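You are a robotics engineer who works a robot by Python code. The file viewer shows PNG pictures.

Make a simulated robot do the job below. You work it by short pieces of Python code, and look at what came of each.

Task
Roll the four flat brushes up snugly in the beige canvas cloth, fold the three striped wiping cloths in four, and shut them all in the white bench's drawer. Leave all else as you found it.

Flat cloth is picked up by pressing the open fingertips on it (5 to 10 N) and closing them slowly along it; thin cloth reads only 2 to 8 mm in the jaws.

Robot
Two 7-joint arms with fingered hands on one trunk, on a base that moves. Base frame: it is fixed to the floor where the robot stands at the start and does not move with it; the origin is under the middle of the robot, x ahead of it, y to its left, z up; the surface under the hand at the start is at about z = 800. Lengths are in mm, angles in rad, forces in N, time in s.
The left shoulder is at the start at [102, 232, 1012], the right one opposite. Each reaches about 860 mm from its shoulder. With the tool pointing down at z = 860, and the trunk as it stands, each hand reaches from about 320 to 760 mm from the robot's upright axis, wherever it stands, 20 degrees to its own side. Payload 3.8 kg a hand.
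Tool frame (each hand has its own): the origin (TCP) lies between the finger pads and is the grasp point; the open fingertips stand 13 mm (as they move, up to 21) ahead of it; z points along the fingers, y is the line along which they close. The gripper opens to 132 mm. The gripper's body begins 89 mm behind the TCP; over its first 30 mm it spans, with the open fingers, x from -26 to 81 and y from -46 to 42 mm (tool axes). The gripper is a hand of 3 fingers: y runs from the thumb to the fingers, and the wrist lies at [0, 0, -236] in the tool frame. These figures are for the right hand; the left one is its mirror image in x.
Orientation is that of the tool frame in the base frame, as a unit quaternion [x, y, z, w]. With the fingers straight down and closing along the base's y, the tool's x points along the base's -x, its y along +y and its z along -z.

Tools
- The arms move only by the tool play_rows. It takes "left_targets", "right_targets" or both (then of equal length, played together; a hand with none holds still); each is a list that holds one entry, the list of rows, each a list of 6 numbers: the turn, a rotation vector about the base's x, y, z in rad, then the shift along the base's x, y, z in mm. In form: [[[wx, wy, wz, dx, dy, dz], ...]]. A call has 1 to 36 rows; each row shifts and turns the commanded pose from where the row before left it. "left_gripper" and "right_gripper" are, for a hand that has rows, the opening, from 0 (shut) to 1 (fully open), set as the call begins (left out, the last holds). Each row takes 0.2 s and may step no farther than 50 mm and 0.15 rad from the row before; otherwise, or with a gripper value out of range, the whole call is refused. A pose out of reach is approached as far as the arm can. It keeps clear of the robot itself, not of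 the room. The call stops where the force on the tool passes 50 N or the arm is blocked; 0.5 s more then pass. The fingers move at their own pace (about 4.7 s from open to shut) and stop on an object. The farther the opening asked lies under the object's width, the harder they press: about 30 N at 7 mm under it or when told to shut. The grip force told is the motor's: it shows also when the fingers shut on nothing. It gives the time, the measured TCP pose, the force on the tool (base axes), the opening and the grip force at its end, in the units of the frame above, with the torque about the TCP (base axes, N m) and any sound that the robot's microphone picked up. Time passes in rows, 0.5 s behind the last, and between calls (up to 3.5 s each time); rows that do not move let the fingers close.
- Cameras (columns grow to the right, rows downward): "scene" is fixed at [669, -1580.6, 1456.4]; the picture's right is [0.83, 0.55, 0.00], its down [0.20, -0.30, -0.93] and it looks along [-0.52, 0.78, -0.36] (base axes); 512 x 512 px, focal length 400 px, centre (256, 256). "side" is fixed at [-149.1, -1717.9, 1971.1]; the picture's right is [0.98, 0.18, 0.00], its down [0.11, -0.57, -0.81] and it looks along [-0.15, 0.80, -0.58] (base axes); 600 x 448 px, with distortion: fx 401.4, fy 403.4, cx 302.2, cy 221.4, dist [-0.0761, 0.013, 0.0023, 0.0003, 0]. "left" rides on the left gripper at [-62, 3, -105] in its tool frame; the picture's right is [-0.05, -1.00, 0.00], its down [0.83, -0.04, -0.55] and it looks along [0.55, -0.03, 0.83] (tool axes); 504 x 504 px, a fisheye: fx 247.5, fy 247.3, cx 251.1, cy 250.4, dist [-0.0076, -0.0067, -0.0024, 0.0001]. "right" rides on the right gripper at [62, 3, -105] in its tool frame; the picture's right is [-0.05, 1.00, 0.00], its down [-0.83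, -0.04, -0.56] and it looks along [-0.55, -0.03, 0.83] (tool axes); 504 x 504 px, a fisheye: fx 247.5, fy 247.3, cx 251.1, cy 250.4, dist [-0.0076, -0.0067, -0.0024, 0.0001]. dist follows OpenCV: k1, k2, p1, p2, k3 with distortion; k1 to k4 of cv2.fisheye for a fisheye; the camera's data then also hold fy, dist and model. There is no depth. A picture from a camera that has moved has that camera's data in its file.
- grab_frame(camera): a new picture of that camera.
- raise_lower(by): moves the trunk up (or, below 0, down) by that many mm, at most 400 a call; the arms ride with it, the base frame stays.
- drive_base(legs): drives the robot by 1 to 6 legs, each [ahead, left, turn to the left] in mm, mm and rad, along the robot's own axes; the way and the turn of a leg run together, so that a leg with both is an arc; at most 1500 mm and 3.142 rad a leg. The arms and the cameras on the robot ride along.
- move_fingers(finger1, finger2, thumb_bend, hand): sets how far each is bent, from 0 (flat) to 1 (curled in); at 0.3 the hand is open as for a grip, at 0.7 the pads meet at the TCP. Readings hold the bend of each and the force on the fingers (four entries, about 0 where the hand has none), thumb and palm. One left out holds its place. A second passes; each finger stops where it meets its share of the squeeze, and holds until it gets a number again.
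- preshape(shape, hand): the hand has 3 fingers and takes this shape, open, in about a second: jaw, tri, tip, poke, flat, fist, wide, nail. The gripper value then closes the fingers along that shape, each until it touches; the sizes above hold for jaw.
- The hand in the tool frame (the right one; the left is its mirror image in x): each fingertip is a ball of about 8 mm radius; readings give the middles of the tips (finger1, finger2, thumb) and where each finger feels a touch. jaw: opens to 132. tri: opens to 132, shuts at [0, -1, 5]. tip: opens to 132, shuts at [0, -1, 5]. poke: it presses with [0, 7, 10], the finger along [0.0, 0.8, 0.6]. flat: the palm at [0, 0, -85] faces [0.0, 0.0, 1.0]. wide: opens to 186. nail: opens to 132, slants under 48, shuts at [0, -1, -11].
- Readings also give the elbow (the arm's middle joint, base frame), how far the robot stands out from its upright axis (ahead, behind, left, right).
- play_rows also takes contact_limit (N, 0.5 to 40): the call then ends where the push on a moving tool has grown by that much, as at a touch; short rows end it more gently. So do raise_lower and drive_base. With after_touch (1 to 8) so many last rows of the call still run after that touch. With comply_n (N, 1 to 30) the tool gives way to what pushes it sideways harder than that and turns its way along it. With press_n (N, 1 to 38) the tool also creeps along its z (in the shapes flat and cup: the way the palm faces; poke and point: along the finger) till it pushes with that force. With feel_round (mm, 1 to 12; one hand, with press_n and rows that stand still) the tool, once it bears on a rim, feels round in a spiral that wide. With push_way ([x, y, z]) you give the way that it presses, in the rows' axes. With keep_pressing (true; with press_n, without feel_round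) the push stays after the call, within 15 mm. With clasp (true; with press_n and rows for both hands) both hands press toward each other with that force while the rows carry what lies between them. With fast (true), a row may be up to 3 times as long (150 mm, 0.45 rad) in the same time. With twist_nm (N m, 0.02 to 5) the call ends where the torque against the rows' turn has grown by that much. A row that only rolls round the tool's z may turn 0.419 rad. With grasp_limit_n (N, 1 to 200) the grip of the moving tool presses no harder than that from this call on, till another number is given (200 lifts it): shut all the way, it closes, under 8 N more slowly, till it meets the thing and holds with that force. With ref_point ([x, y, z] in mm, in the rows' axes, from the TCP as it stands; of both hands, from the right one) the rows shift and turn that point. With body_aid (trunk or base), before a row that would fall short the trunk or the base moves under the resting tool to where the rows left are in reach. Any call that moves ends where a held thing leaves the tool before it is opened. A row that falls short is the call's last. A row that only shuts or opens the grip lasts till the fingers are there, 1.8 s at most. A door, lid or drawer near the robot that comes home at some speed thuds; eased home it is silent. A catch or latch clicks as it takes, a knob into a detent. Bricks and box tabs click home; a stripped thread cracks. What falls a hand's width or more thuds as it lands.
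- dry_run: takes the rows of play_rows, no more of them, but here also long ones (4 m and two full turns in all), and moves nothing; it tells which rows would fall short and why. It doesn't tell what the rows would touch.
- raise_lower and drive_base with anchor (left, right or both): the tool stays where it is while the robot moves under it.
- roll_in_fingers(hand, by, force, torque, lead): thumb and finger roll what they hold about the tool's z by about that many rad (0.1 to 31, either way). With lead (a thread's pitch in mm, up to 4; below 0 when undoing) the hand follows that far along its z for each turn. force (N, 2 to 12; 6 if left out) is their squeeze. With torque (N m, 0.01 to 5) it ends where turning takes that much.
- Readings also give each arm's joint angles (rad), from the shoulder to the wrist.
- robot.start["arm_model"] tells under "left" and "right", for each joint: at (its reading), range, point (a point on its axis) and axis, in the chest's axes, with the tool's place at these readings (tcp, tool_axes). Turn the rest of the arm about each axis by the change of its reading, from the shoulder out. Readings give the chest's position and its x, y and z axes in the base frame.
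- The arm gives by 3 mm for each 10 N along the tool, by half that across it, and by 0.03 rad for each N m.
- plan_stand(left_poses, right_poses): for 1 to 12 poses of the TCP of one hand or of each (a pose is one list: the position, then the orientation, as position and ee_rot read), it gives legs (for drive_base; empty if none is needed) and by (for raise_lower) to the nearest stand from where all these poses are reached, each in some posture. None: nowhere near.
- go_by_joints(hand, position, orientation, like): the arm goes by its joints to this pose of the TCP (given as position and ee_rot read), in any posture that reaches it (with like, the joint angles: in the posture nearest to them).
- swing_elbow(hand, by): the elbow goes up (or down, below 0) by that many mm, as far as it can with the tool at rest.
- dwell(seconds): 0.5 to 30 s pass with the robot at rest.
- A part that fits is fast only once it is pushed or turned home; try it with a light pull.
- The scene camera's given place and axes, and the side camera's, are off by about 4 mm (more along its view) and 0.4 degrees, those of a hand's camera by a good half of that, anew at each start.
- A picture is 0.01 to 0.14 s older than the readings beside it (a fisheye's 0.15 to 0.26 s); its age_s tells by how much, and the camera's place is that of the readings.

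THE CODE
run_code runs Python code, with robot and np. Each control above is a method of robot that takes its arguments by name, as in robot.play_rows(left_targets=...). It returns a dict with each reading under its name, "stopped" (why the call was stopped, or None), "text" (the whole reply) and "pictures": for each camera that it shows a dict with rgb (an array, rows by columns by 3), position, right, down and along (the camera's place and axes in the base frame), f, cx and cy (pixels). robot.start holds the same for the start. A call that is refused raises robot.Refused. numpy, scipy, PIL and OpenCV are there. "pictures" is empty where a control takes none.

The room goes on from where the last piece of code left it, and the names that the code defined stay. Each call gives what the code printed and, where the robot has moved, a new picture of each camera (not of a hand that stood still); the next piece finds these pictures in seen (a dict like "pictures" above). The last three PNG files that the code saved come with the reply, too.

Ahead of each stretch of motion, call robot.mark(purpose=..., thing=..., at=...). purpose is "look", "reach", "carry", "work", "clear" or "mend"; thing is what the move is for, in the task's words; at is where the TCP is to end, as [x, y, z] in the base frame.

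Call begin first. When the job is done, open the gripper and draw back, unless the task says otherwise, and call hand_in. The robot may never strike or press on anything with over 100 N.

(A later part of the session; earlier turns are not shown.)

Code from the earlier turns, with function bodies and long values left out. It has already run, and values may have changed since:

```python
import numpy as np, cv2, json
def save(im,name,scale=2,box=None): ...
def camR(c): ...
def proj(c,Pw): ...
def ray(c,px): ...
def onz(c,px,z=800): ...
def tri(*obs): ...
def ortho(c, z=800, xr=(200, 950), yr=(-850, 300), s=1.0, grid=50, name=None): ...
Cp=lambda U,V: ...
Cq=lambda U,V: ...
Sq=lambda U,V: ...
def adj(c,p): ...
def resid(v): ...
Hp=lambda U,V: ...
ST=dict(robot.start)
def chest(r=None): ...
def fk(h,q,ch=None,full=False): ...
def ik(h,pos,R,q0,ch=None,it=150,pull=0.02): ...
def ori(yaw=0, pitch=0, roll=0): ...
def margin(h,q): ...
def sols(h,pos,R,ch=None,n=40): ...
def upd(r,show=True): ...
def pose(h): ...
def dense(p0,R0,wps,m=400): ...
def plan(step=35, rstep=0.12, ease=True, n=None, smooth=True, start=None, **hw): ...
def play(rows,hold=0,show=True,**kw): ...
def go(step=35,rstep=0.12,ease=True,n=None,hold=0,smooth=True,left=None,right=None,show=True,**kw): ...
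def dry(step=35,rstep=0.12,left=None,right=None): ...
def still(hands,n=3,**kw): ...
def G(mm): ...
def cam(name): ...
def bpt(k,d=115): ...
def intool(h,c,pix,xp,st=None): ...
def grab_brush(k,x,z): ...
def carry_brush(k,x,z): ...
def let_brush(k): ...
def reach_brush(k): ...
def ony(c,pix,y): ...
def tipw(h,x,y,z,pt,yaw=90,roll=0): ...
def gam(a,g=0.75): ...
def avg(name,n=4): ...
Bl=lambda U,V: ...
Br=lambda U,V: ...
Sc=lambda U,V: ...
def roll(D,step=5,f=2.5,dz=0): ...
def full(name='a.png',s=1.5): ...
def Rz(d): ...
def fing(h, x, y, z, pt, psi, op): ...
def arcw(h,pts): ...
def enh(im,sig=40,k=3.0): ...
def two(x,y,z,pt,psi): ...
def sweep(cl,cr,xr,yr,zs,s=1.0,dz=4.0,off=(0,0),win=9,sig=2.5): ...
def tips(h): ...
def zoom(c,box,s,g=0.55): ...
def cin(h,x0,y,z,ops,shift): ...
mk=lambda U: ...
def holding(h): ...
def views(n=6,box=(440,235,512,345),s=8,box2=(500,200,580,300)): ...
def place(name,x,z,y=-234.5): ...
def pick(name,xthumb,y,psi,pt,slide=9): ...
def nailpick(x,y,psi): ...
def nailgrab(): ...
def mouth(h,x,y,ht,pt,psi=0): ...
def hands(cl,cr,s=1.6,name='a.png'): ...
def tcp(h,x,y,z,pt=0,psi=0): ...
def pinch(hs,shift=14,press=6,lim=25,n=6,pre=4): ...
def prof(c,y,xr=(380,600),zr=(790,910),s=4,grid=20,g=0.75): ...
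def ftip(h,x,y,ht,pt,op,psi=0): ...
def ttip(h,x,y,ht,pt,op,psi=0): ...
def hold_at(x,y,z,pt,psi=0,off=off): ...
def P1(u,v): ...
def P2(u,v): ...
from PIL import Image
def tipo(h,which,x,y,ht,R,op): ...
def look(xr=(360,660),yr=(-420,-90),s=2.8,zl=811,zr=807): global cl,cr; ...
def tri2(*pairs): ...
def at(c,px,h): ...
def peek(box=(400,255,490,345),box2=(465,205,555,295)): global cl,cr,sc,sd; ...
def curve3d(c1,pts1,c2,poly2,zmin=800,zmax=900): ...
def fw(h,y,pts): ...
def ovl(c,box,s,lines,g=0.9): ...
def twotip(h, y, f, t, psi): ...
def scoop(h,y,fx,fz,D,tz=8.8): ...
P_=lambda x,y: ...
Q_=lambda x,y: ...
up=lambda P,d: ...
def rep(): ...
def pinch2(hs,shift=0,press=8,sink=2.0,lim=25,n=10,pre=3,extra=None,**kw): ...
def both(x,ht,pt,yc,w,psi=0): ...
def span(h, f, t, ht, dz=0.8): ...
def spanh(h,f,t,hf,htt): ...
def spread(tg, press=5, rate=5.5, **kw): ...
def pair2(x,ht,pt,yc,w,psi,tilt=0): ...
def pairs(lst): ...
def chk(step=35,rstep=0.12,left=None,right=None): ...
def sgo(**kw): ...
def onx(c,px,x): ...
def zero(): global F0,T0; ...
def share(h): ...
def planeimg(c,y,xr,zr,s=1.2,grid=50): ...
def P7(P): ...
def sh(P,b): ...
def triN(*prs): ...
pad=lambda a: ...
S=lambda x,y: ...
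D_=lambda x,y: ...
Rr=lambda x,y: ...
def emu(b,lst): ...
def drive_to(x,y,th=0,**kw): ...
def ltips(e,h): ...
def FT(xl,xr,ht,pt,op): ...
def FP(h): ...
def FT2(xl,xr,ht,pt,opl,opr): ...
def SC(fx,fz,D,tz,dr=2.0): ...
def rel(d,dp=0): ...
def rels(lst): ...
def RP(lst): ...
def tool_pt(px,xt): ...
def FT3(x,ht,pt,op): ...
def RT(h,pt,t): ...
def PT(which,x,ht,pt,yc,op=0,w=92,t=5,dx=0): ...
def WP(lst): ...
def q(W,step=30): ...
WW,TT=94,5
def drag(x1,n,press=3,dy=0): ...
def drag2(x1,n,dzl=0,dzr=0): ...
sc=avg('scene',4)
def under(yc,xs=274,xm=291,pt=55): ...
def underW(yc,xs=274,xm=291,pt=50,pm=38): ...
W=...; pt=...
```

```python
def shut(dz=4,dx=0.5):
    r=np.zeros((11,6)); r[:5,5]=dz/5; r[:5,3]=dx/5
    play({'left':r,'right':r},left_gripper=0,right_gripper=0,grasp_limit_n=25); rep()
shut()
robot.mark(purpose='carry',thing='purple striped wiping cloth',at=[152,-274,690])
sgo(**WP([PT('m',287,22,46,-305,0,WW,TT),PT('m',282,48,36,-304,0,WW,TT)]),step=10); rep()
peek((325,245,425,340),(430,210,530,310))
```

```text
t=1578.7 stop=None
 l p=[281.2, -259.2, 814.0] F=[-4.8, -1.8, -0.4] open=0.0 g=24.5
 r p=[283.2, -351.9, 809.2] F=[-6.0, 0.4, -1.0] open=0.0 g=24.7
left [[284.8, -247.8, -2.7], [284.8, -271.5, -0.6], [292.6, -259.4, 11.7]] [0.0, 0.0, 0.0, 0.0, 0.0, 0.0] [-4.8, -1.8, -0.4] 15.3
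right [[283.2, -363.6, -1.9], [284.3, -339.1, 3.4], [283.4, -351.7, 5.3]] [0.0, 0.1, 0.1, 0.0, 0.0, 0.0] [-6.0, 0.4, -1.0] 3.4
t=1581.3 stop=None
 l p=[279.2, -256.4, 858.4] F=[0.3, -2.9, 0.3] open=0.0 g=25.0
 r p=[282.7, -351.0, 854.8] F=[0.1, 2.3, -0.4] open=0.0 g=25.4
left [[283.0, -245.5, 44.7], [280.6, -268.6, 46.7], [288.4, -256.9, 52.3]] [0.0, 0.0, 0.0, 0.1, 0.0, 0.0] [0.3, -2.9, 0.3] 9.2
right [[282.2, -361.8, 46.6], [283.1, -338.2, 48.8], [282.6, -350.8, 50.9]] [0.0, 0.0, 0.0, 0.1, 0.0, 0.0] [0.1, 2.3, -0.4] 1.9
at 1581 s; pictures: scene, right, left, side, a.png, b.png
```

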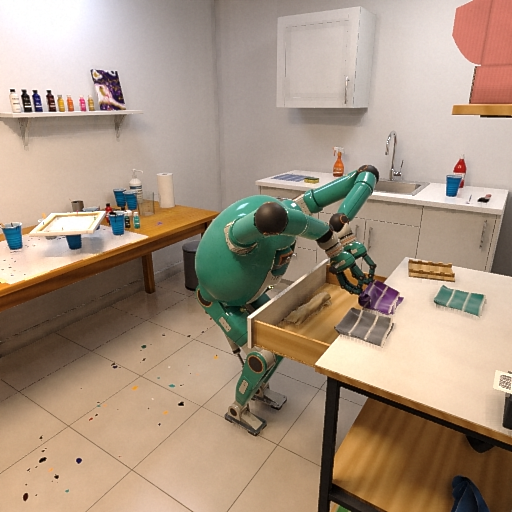

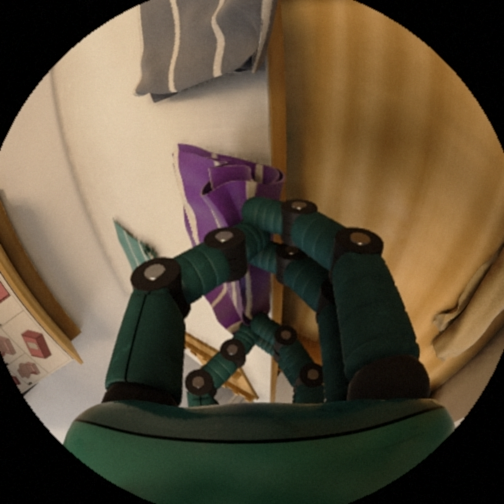

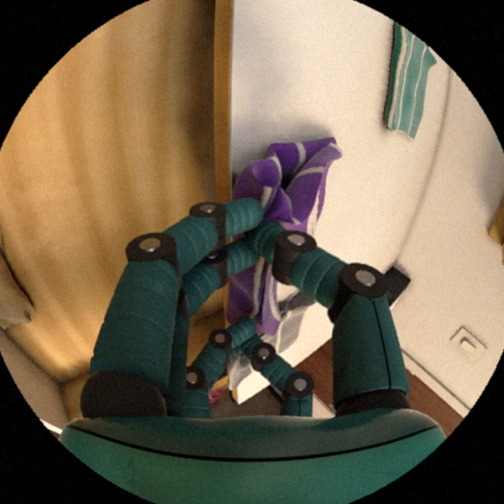

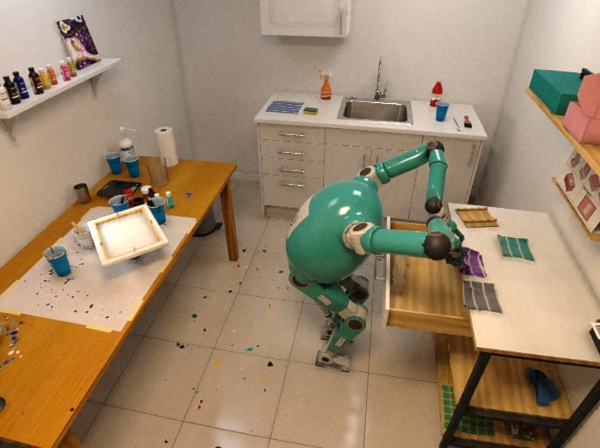

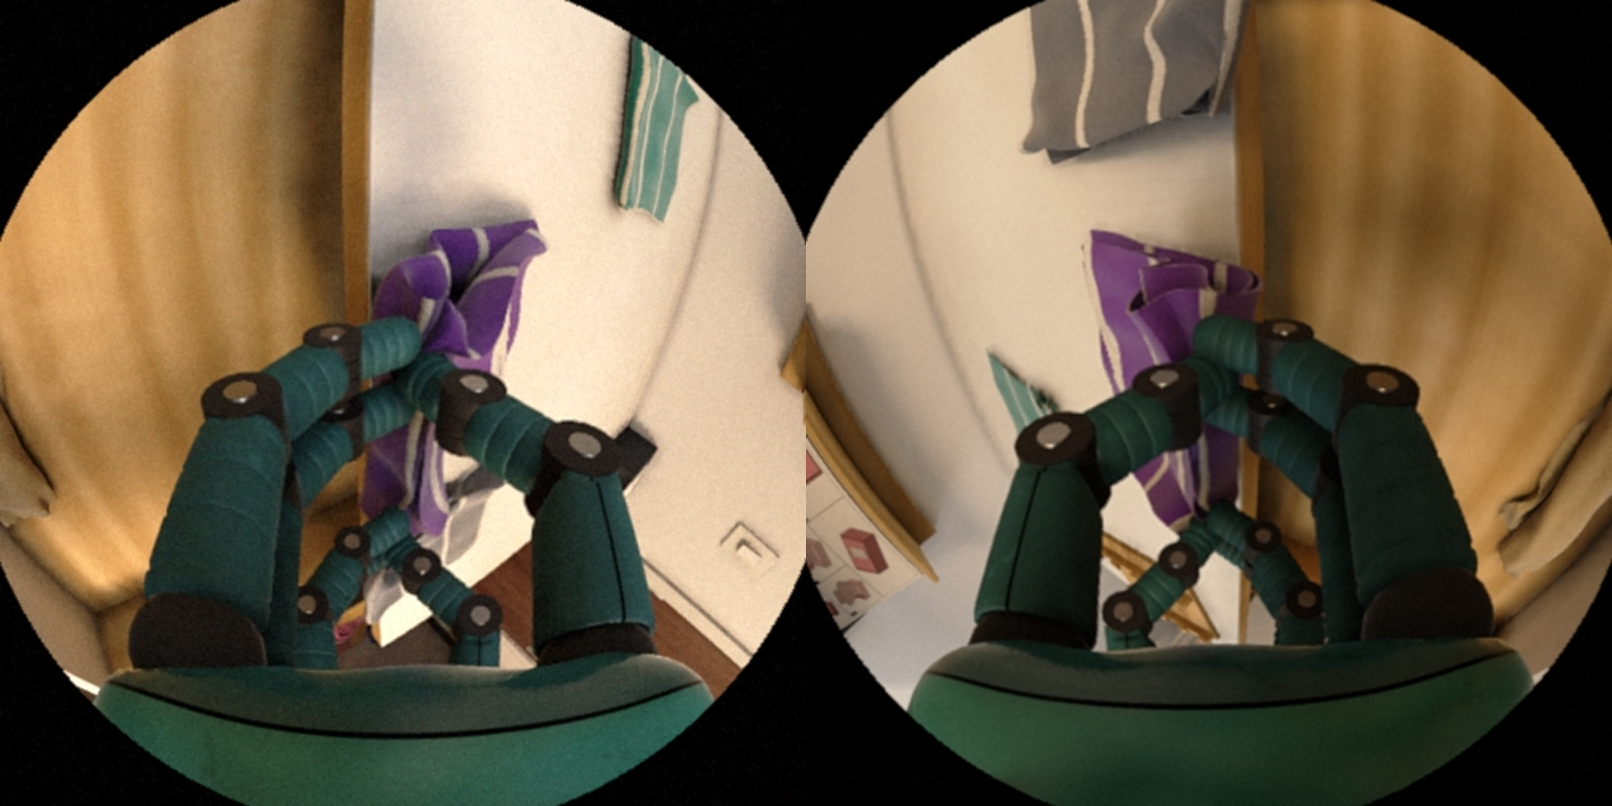

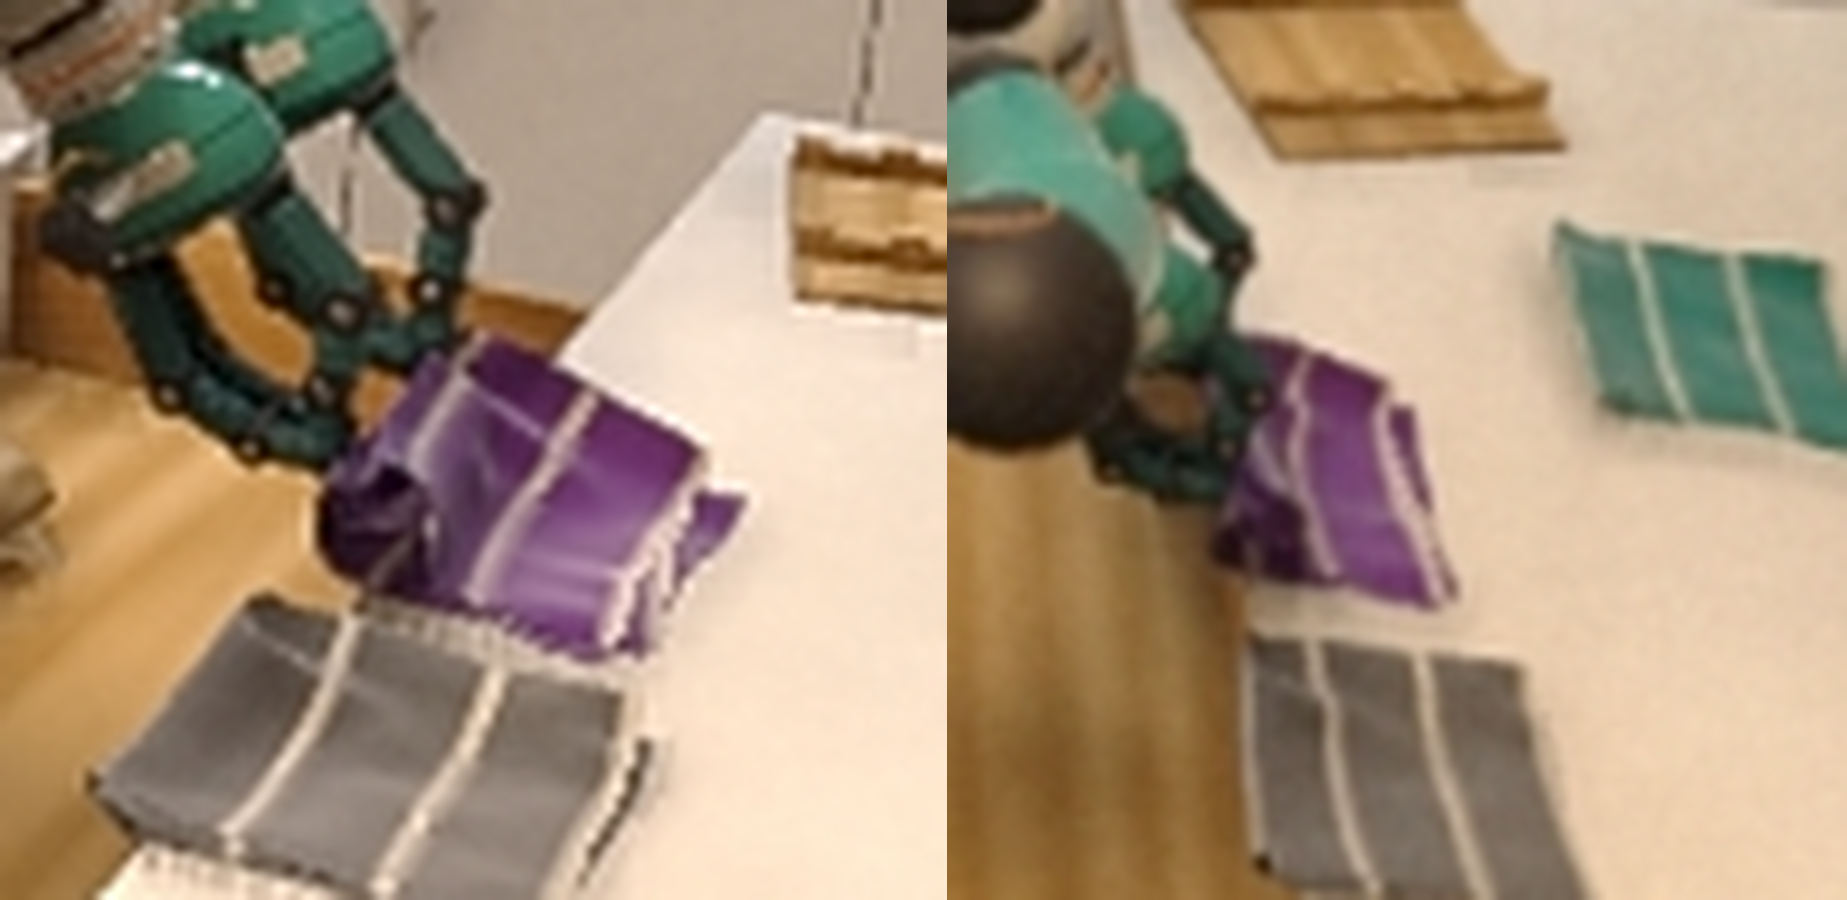

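```python
cl=avg('left',4); cr=avg('right',4); sc=avg('scene',6); sd=avg('side',6)
Image.fromarray(np.hstack([zoom(cl,(200,120,360,370),5,0.7),zoom(cr,(150,120,310,370),5,0.7)])).save('a.png')
Image.fromarray(np.hstack([zoom(sc,(350,272,412,322),16,0.7),zoom(sd,(448,238,498,288),16,0.7)])).save('b.png')
print(ST['left_fingertips'],ST['right_fingertips'])
```

```text
[[-11.4, 3.6, 5.2], [11.9, 4.3, 4.2], [0.2, -5.3, 3.3]] [[11.1, 3.7, 3.1], [-12.5, 1.7, 4.0], [-0.1, 0.8, 0.9]]
at 1581 s; pictures: a.png, b.png
```

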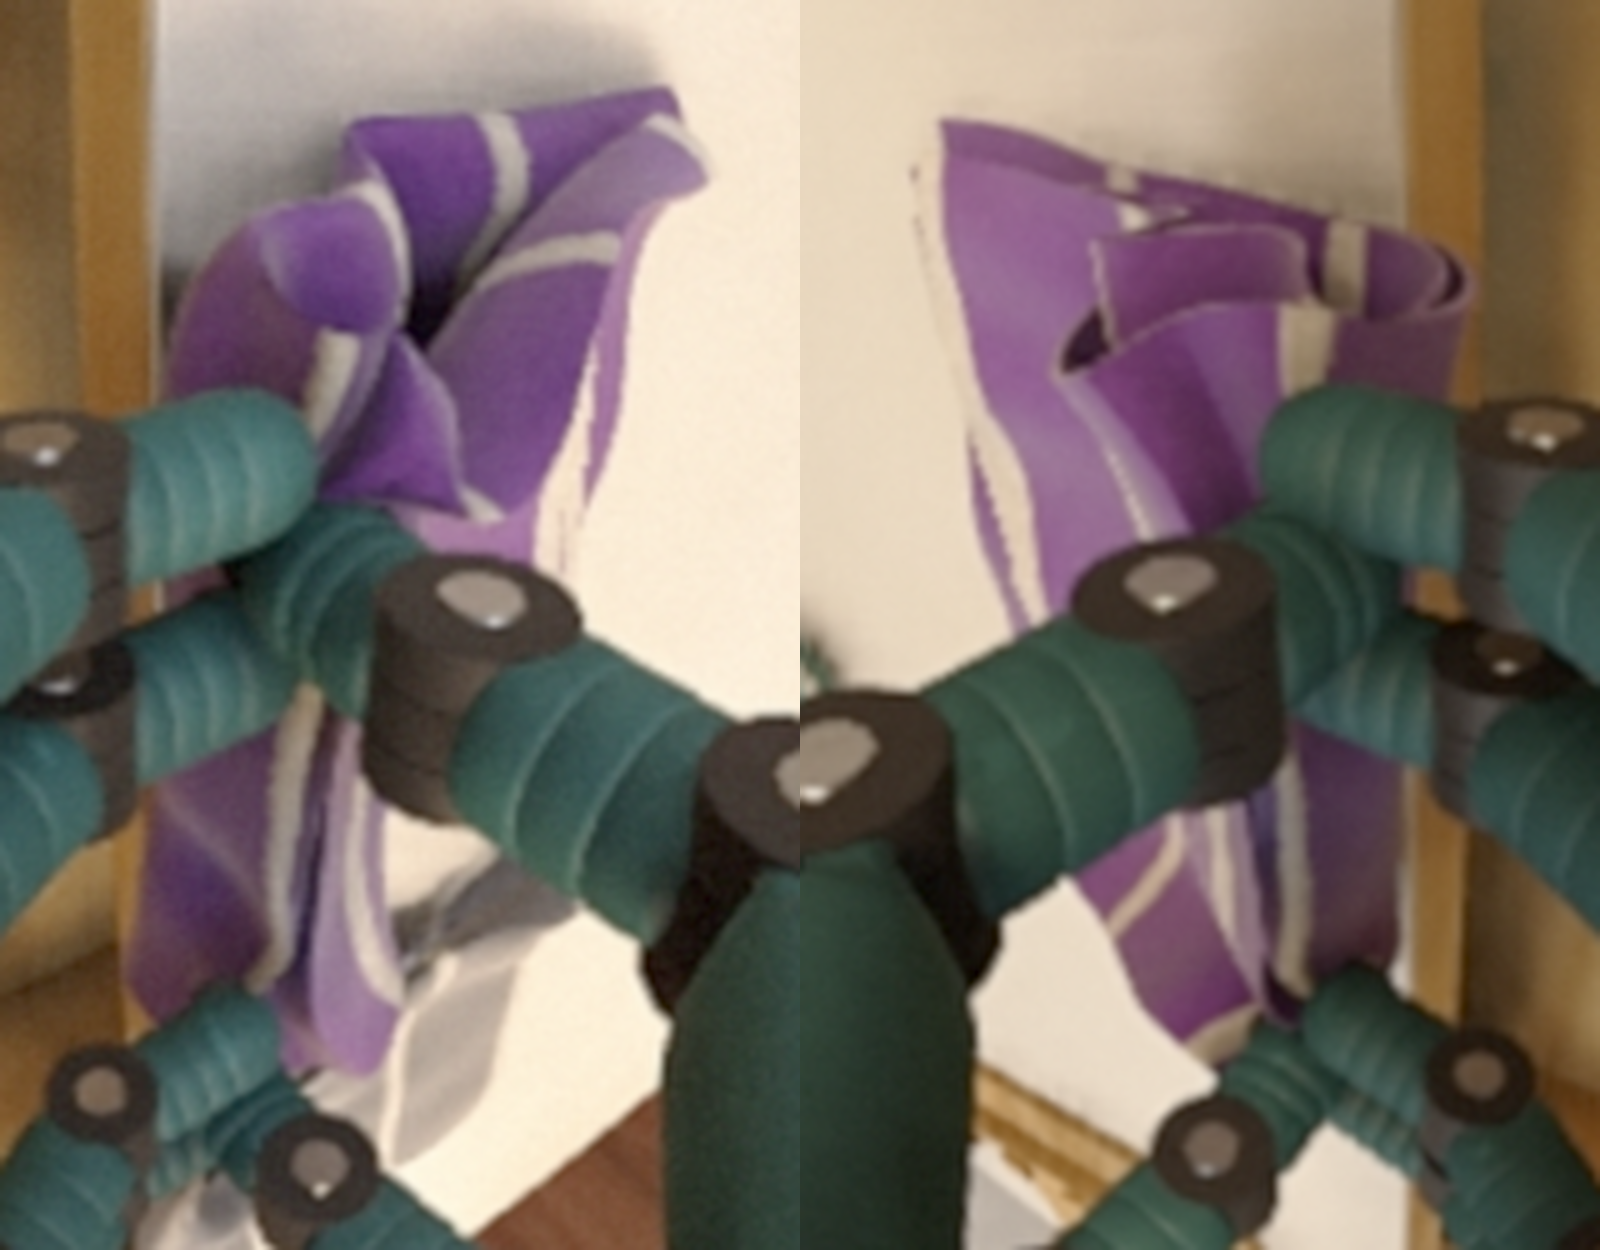

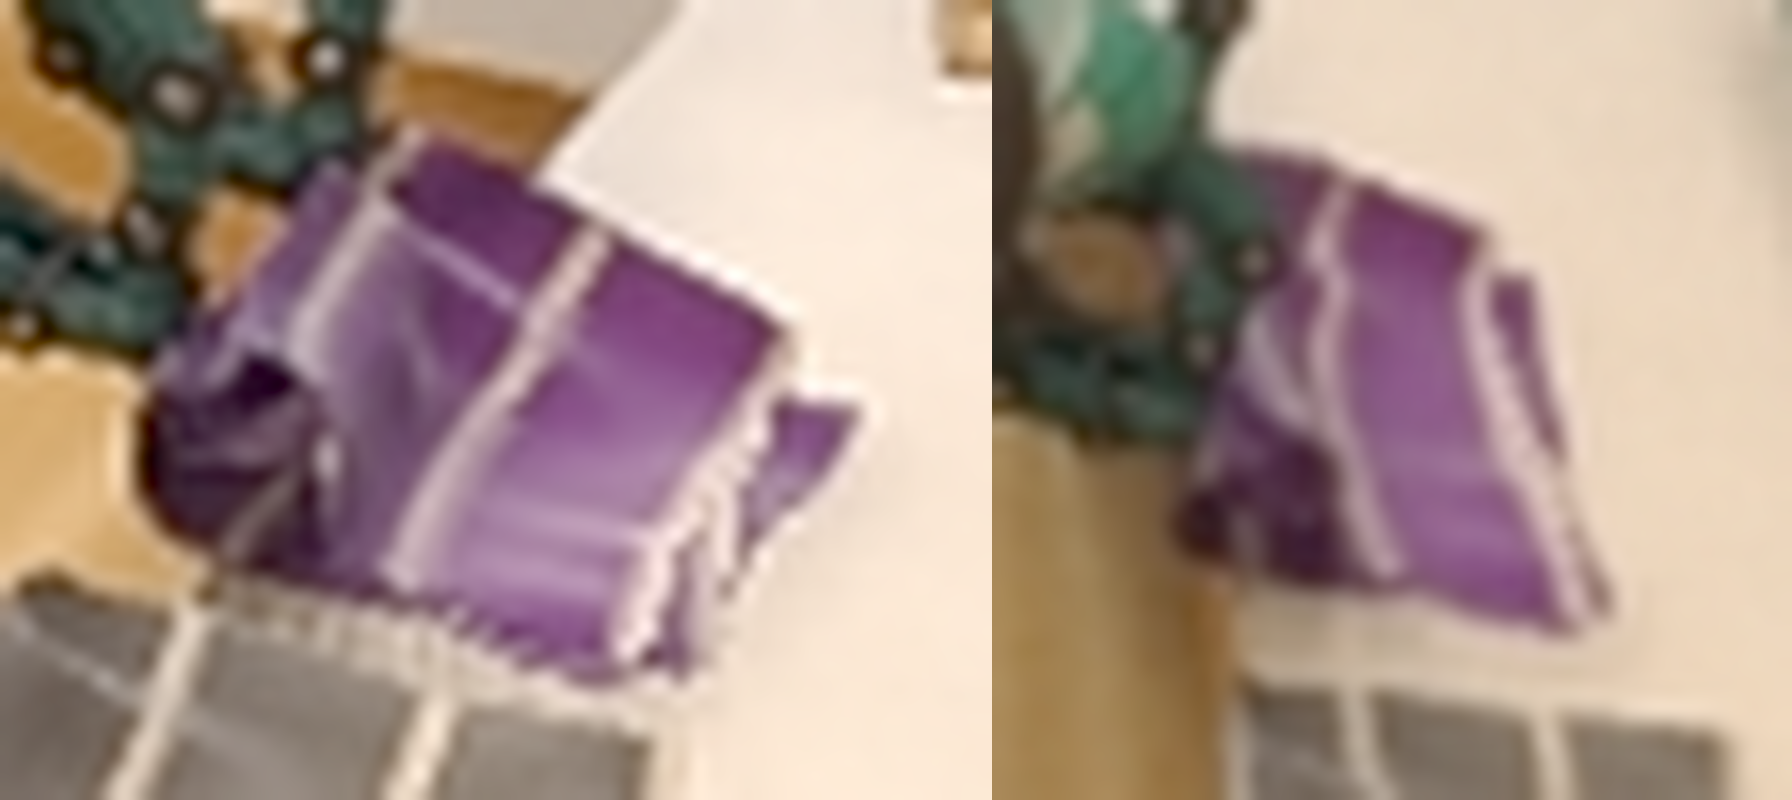

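```python
robot.mark(purpose='mend',thing='purple striped wiping cloth',at=[267,-304,810])
W=[PT('m',274,26,42,-304,0,WW-1,TT),PT('m',270,5,48,-304,0,WW-1,TT)]
print(q(W,9))
sgo(**WP(W),step=9); rep()
cl=avg('left',2); cr=avg('right',2); sc=avg('scene',4); sd=avg('side',4); hands(cl,cr)
Image.fromarray(np.hstack([zoom(sc,(345,277,412,327),16,0.7),zoom(sd,(448,238,498,288),16,0.7)])).save('b.png')
```

```text
(True, '')
t=1583.1 stop=None
 l p=[263.3, -257.7, 815.8] F=[0.3, -5.0, 0.6] open=0.0 g=24.5
 r p=[266.7, -350.9, 812.4] F=[-0.2, 4.4, -0.2] open=0.0 g=25.2
left [[268.5, -246.8, 2.4], [267.4, -270.4, 4.7], [272.3, -258.2, 11.0]] [0.0, 0.1, 0.0, 0.0, 0.1, 0.0] [0.3, -5.0, 0.6] 8.4
right [[267.4, -361.7, 4.2], [268.5, -338.1, 7.3], [266.8, -350.7, 8.5]] [0.1, 0.1, 0.0, 0.0, 0.0, 0.0] [-0.2, 4.4, -0.2] 1.3
at 1583 s; pictures: scene, right, left, side, a.png, b.png
```

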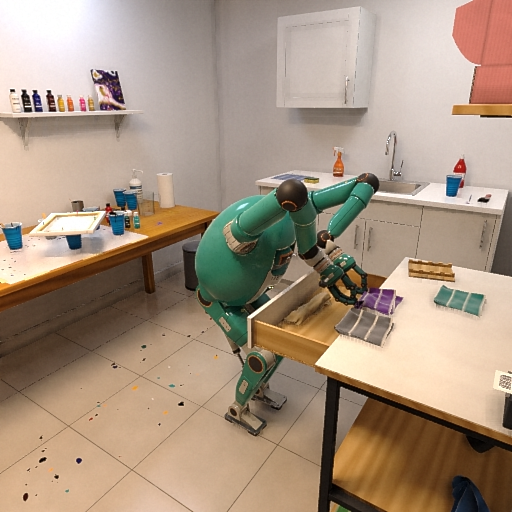

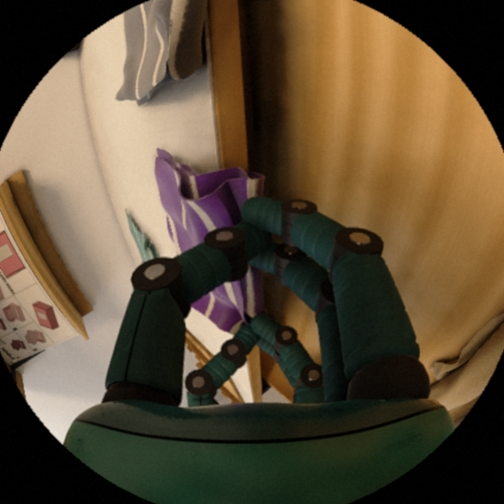

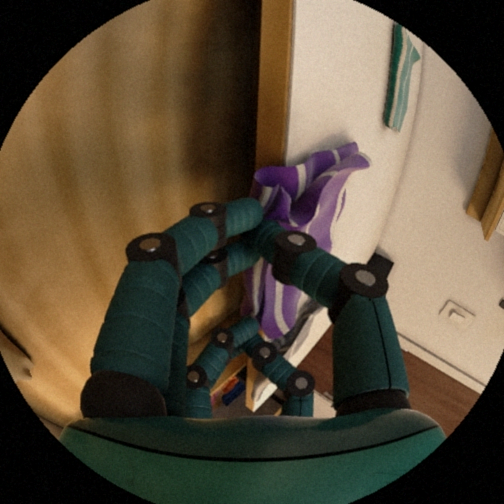

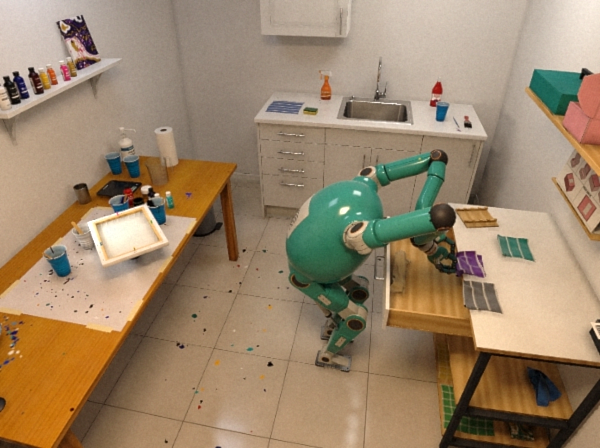

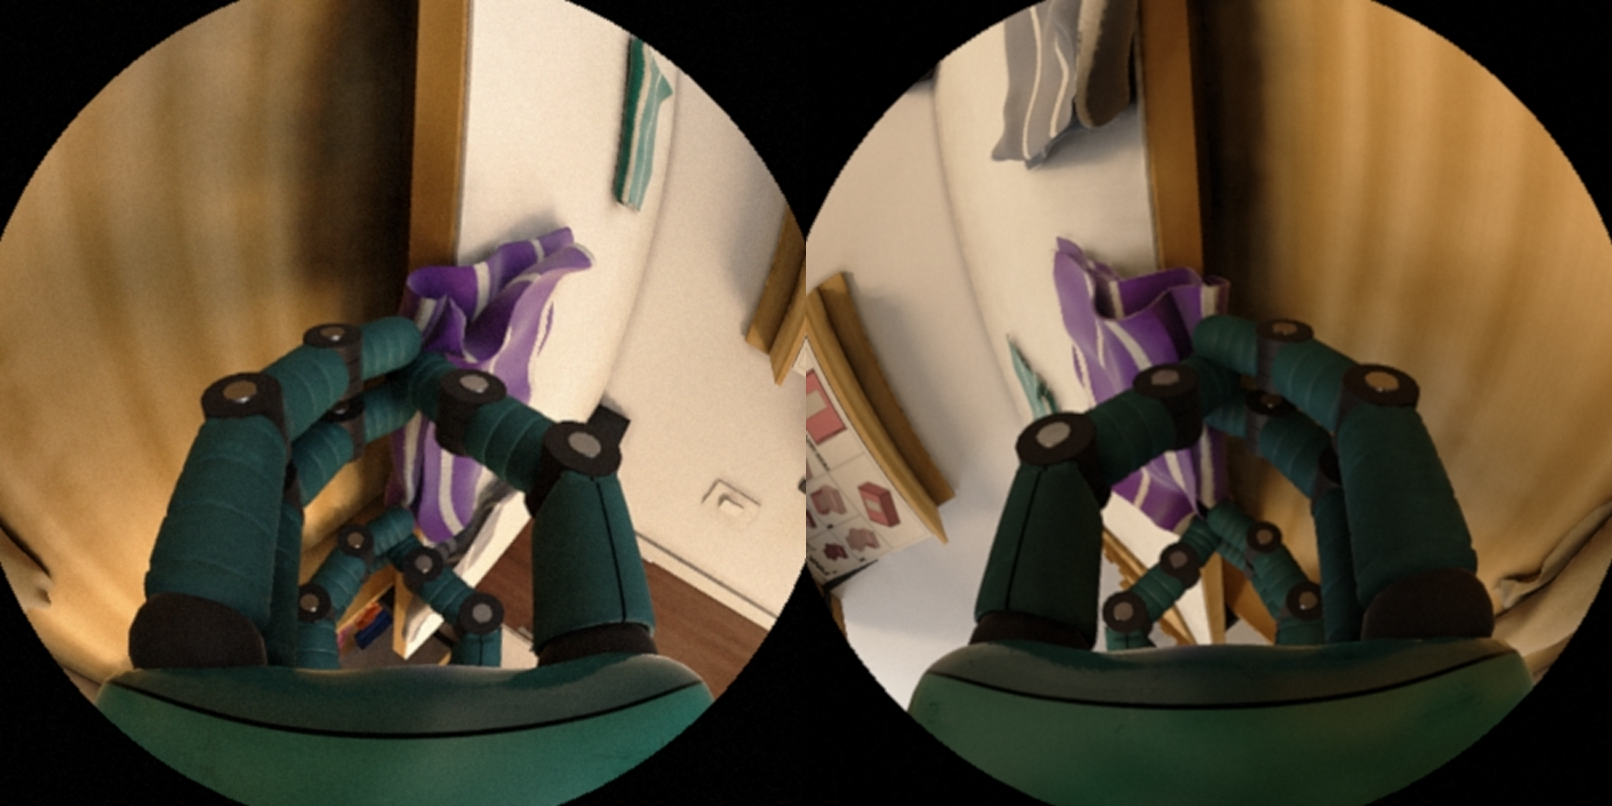

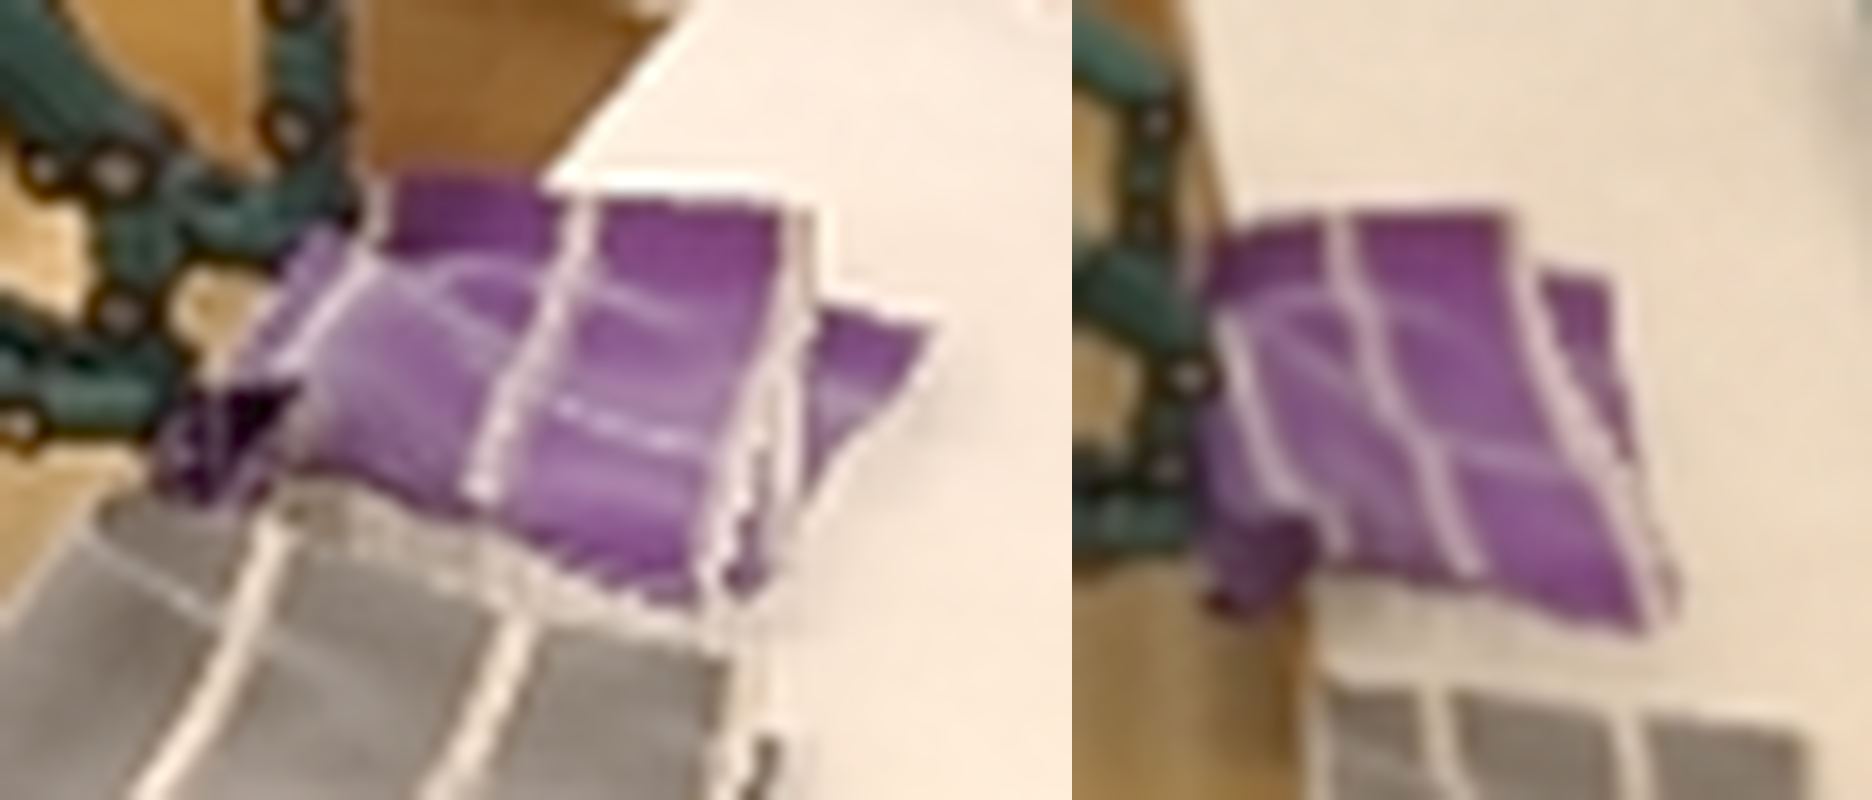

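```python
Image.fromarray(np.hstack([ortho(sc,809,(240,440),(-420,-190),s=4,grid=20),ortho(sd,809,(240,440),(-420,-190),s=4,grid=20)])).save('b.png')
look((240,440),(-420,-190),4,812,808)
Image.fromarray(np.hstack([zoom(cl,(220,120,400,370),5,0.6),zoom(cr,(130,120,310,370),5,0.6)])).save('a.png')
```

```text
at 1583 s; pictures: b.png, c.png, a.png
```

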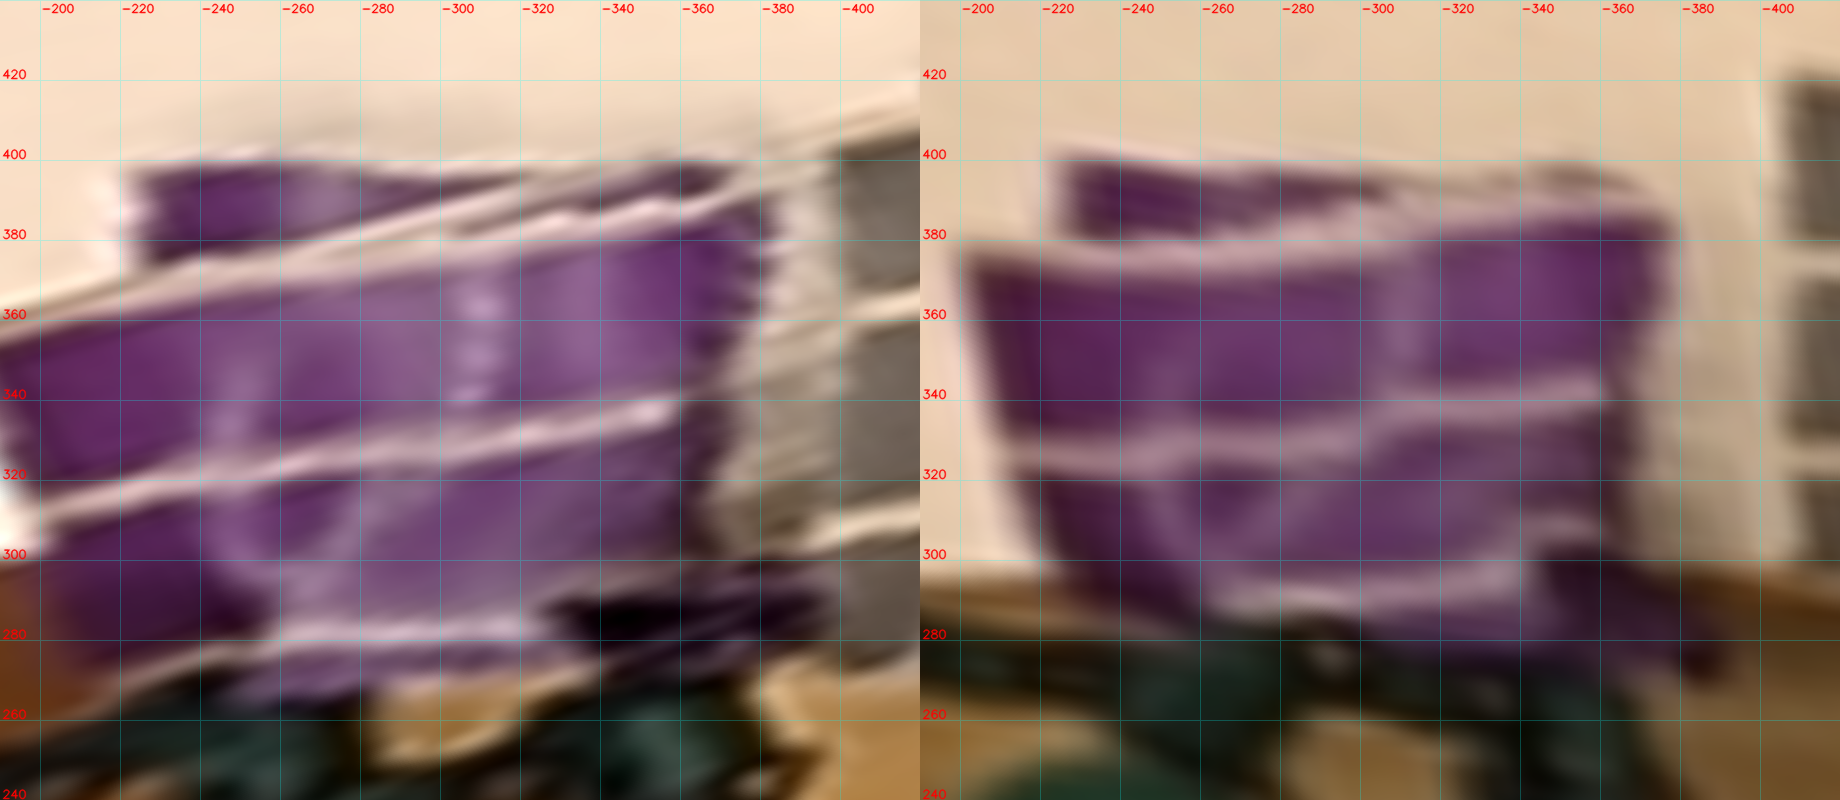

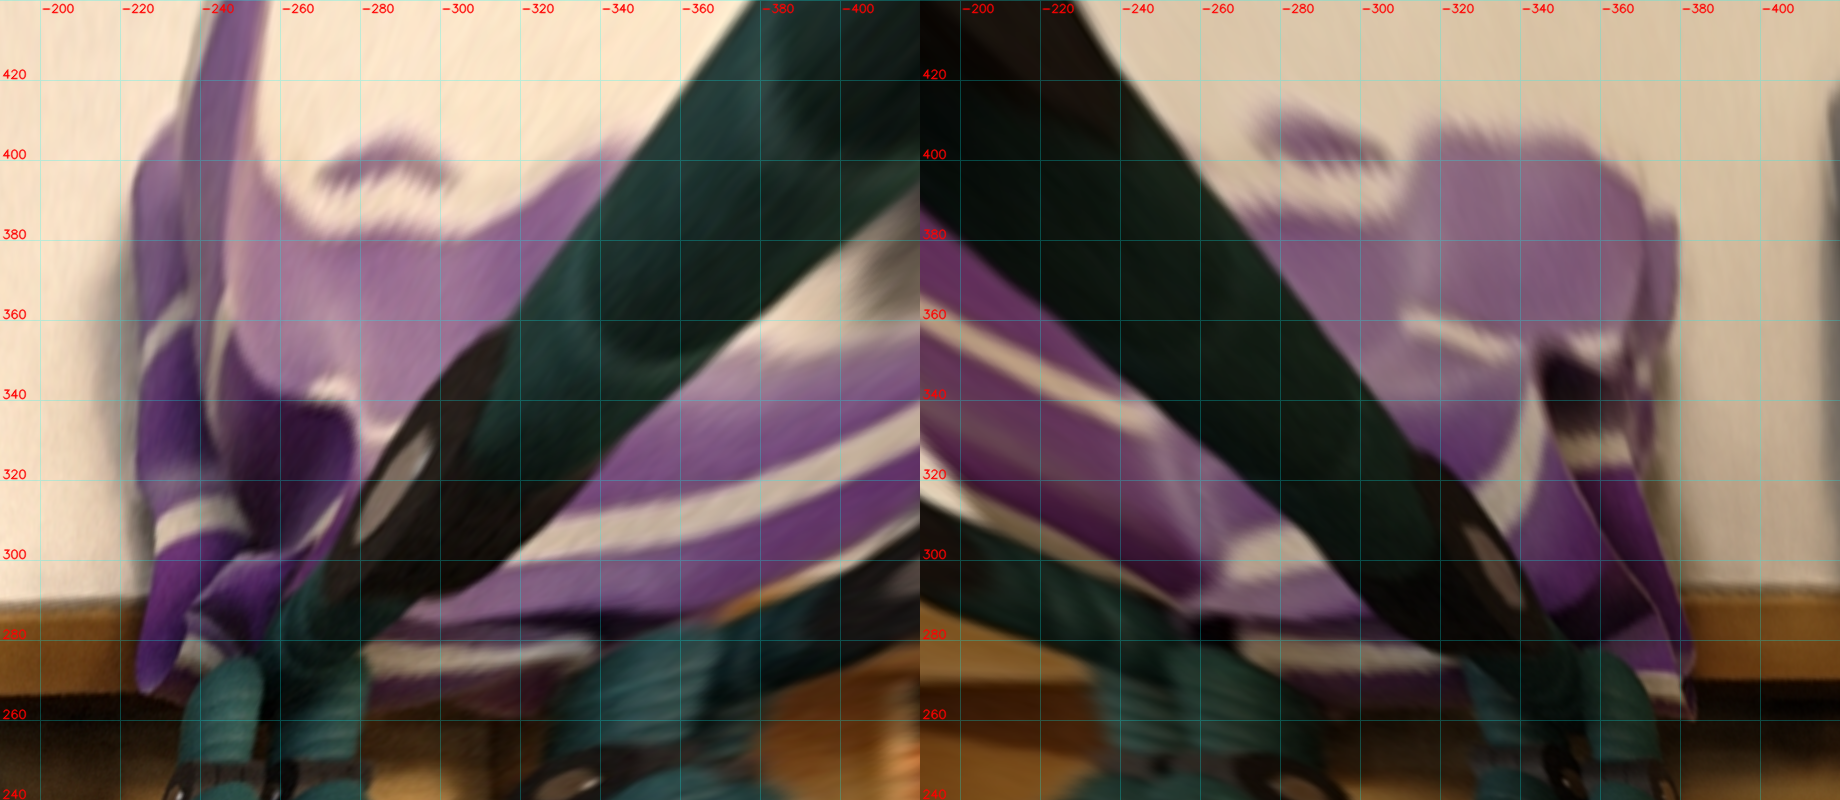

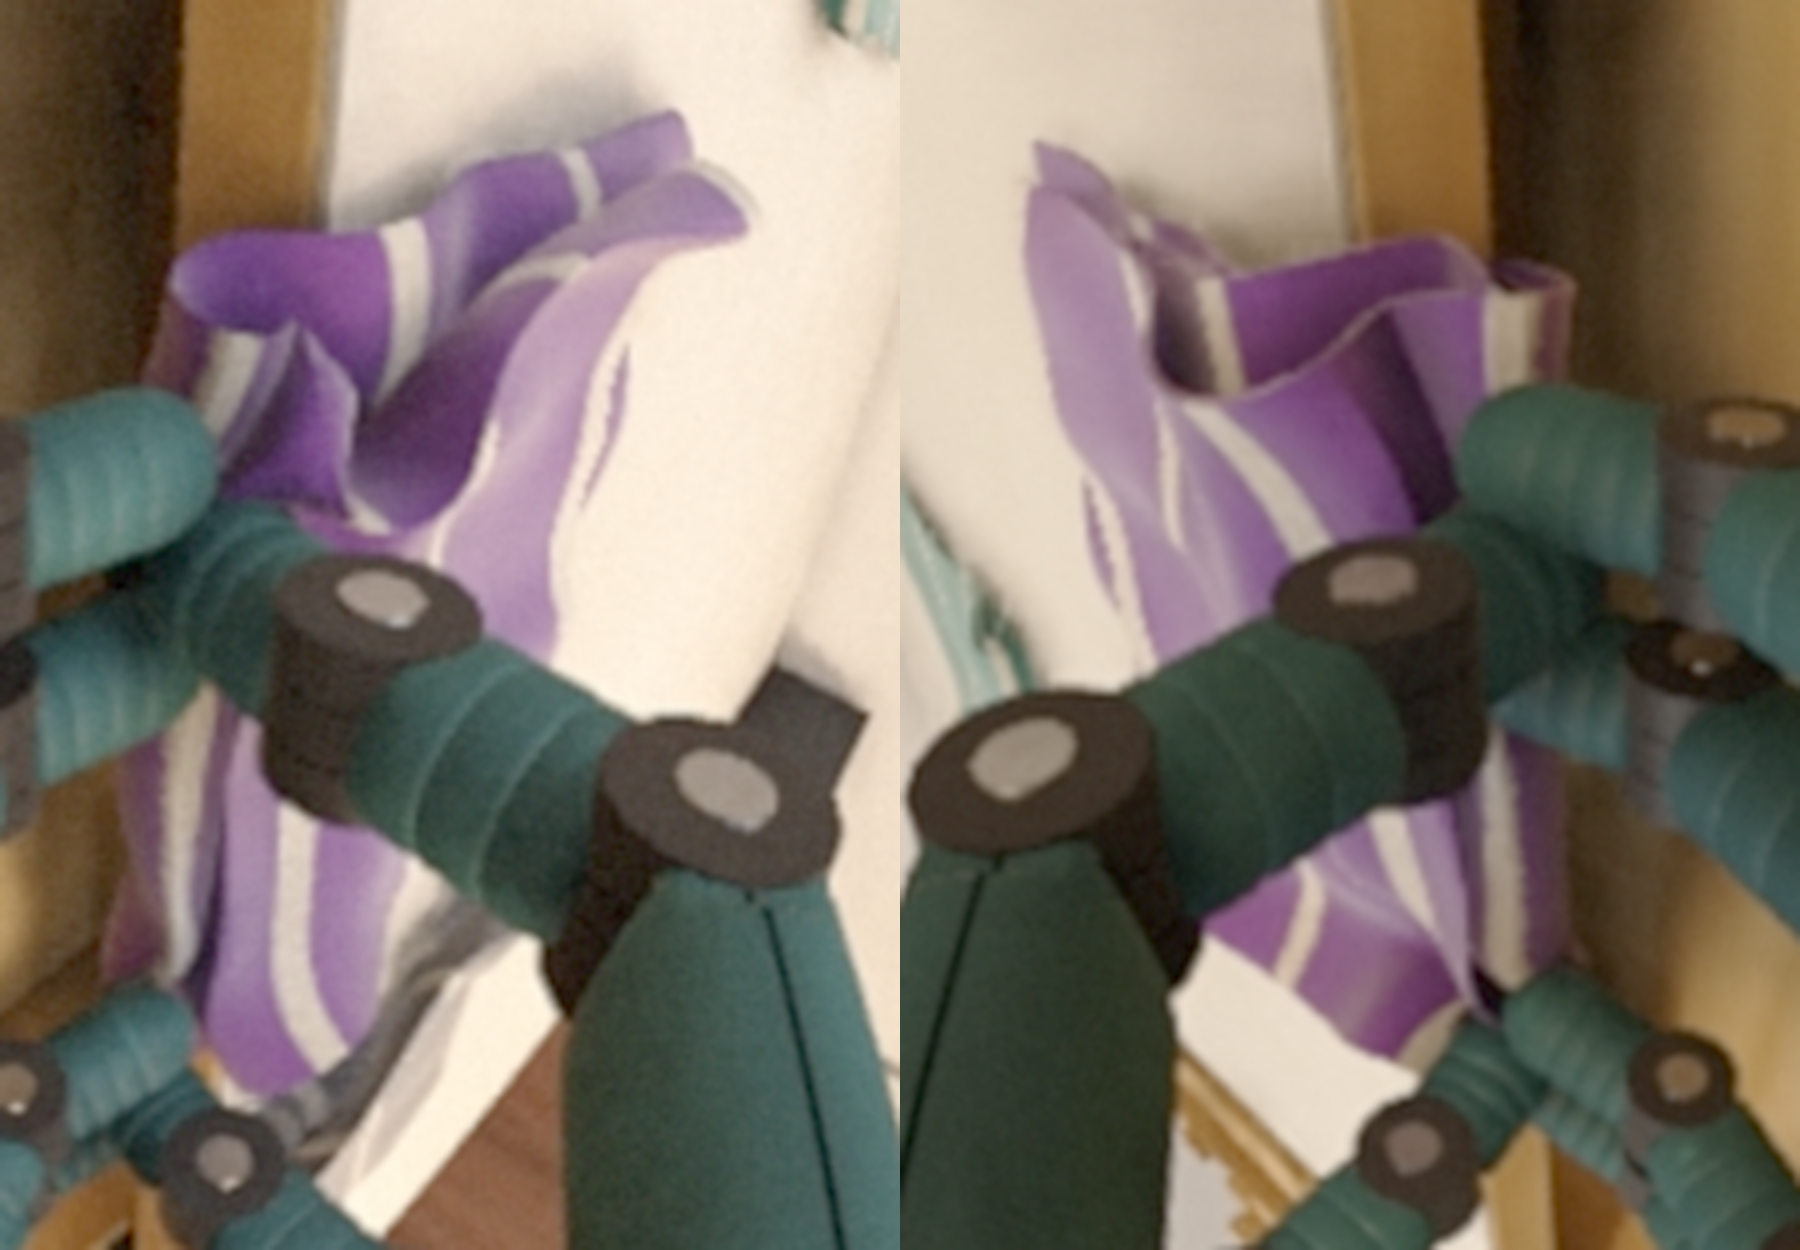

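```python
robot.mark(purpose='mend',thing='purple striped wiping cloth',at=[303,-304,828])
W=[PT('m',282,16,43,-304,0,WW-3,TT),PT('m',304,20,36,-304,0,WW-3,TT)]
sgo(**WP(W),step=6); rep()
def views(xr=(240,440),yr=(-420,-190)):
    global cl,cr,sc,sd
    cl=avg('left',3); cr=avg('right',3); sc=avg('scene',4); sd=avg('side',4)
    Image.fromarray(np.hstack([zoom(cl,(180,110,400,370),4.4,0.6),zoom(cr,(120,110,340,370),4.4,0.6)])).save('a.png')
    Image.fromarray(np.hstack([ortho(sc,809,xr,yr,s=4,grid=20),ortho(sd,809,xr,yr,s=4,grid=20)])).save('b.png')
    u=proj(sc,np.array([np.mean(xr),np.mean(yr),815.])).round().astype(int); v=proj(sd,np.array([np.mean(xr),np.mean(yr),815.])).round().astype(int)
    Image.fromarray(np.hstack([zoom(sc,(u[0]-36,u[1]-27,u[0]+36,u[1]+27),14,0.7),zoom(sd,(v[0]-30,v[1]-27,v[0]+30,v[1]+27),14,0.7)])).save('c.png')
views((250,450))
```

```text
t=1585.3 stop=None
 l p=[298.3, -256.0, 830.6] F=[-0.5, -0.7, 1.1] open=0.0 g=24.5
 r p=[301.4, -351.1, 826.2] F=[-0.1, -0.3, 0.4] open=0.0 g=24.8
left [[301.9, -245.0, 17.0], [301.6, -268.7, 19.2], [307.5, -256.4, 24.5]] [0.1, 0.0, 0.0, 0.0, 0.1, 0.1] [-0.5, -0.7, 1.1] 8.4
right [[301.8, -362.6, 19.7], [303.6, -339.5, 23.3], [299.8, -351.1, 20.7]] [0.0, 0.0, 0.0, 0.0, 0.1, 0.1] [-0.1, -0.3, 0.4] -2.9
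at 1585 s; pictures: scene, right, left, side, a.png, b.png, c.png
```

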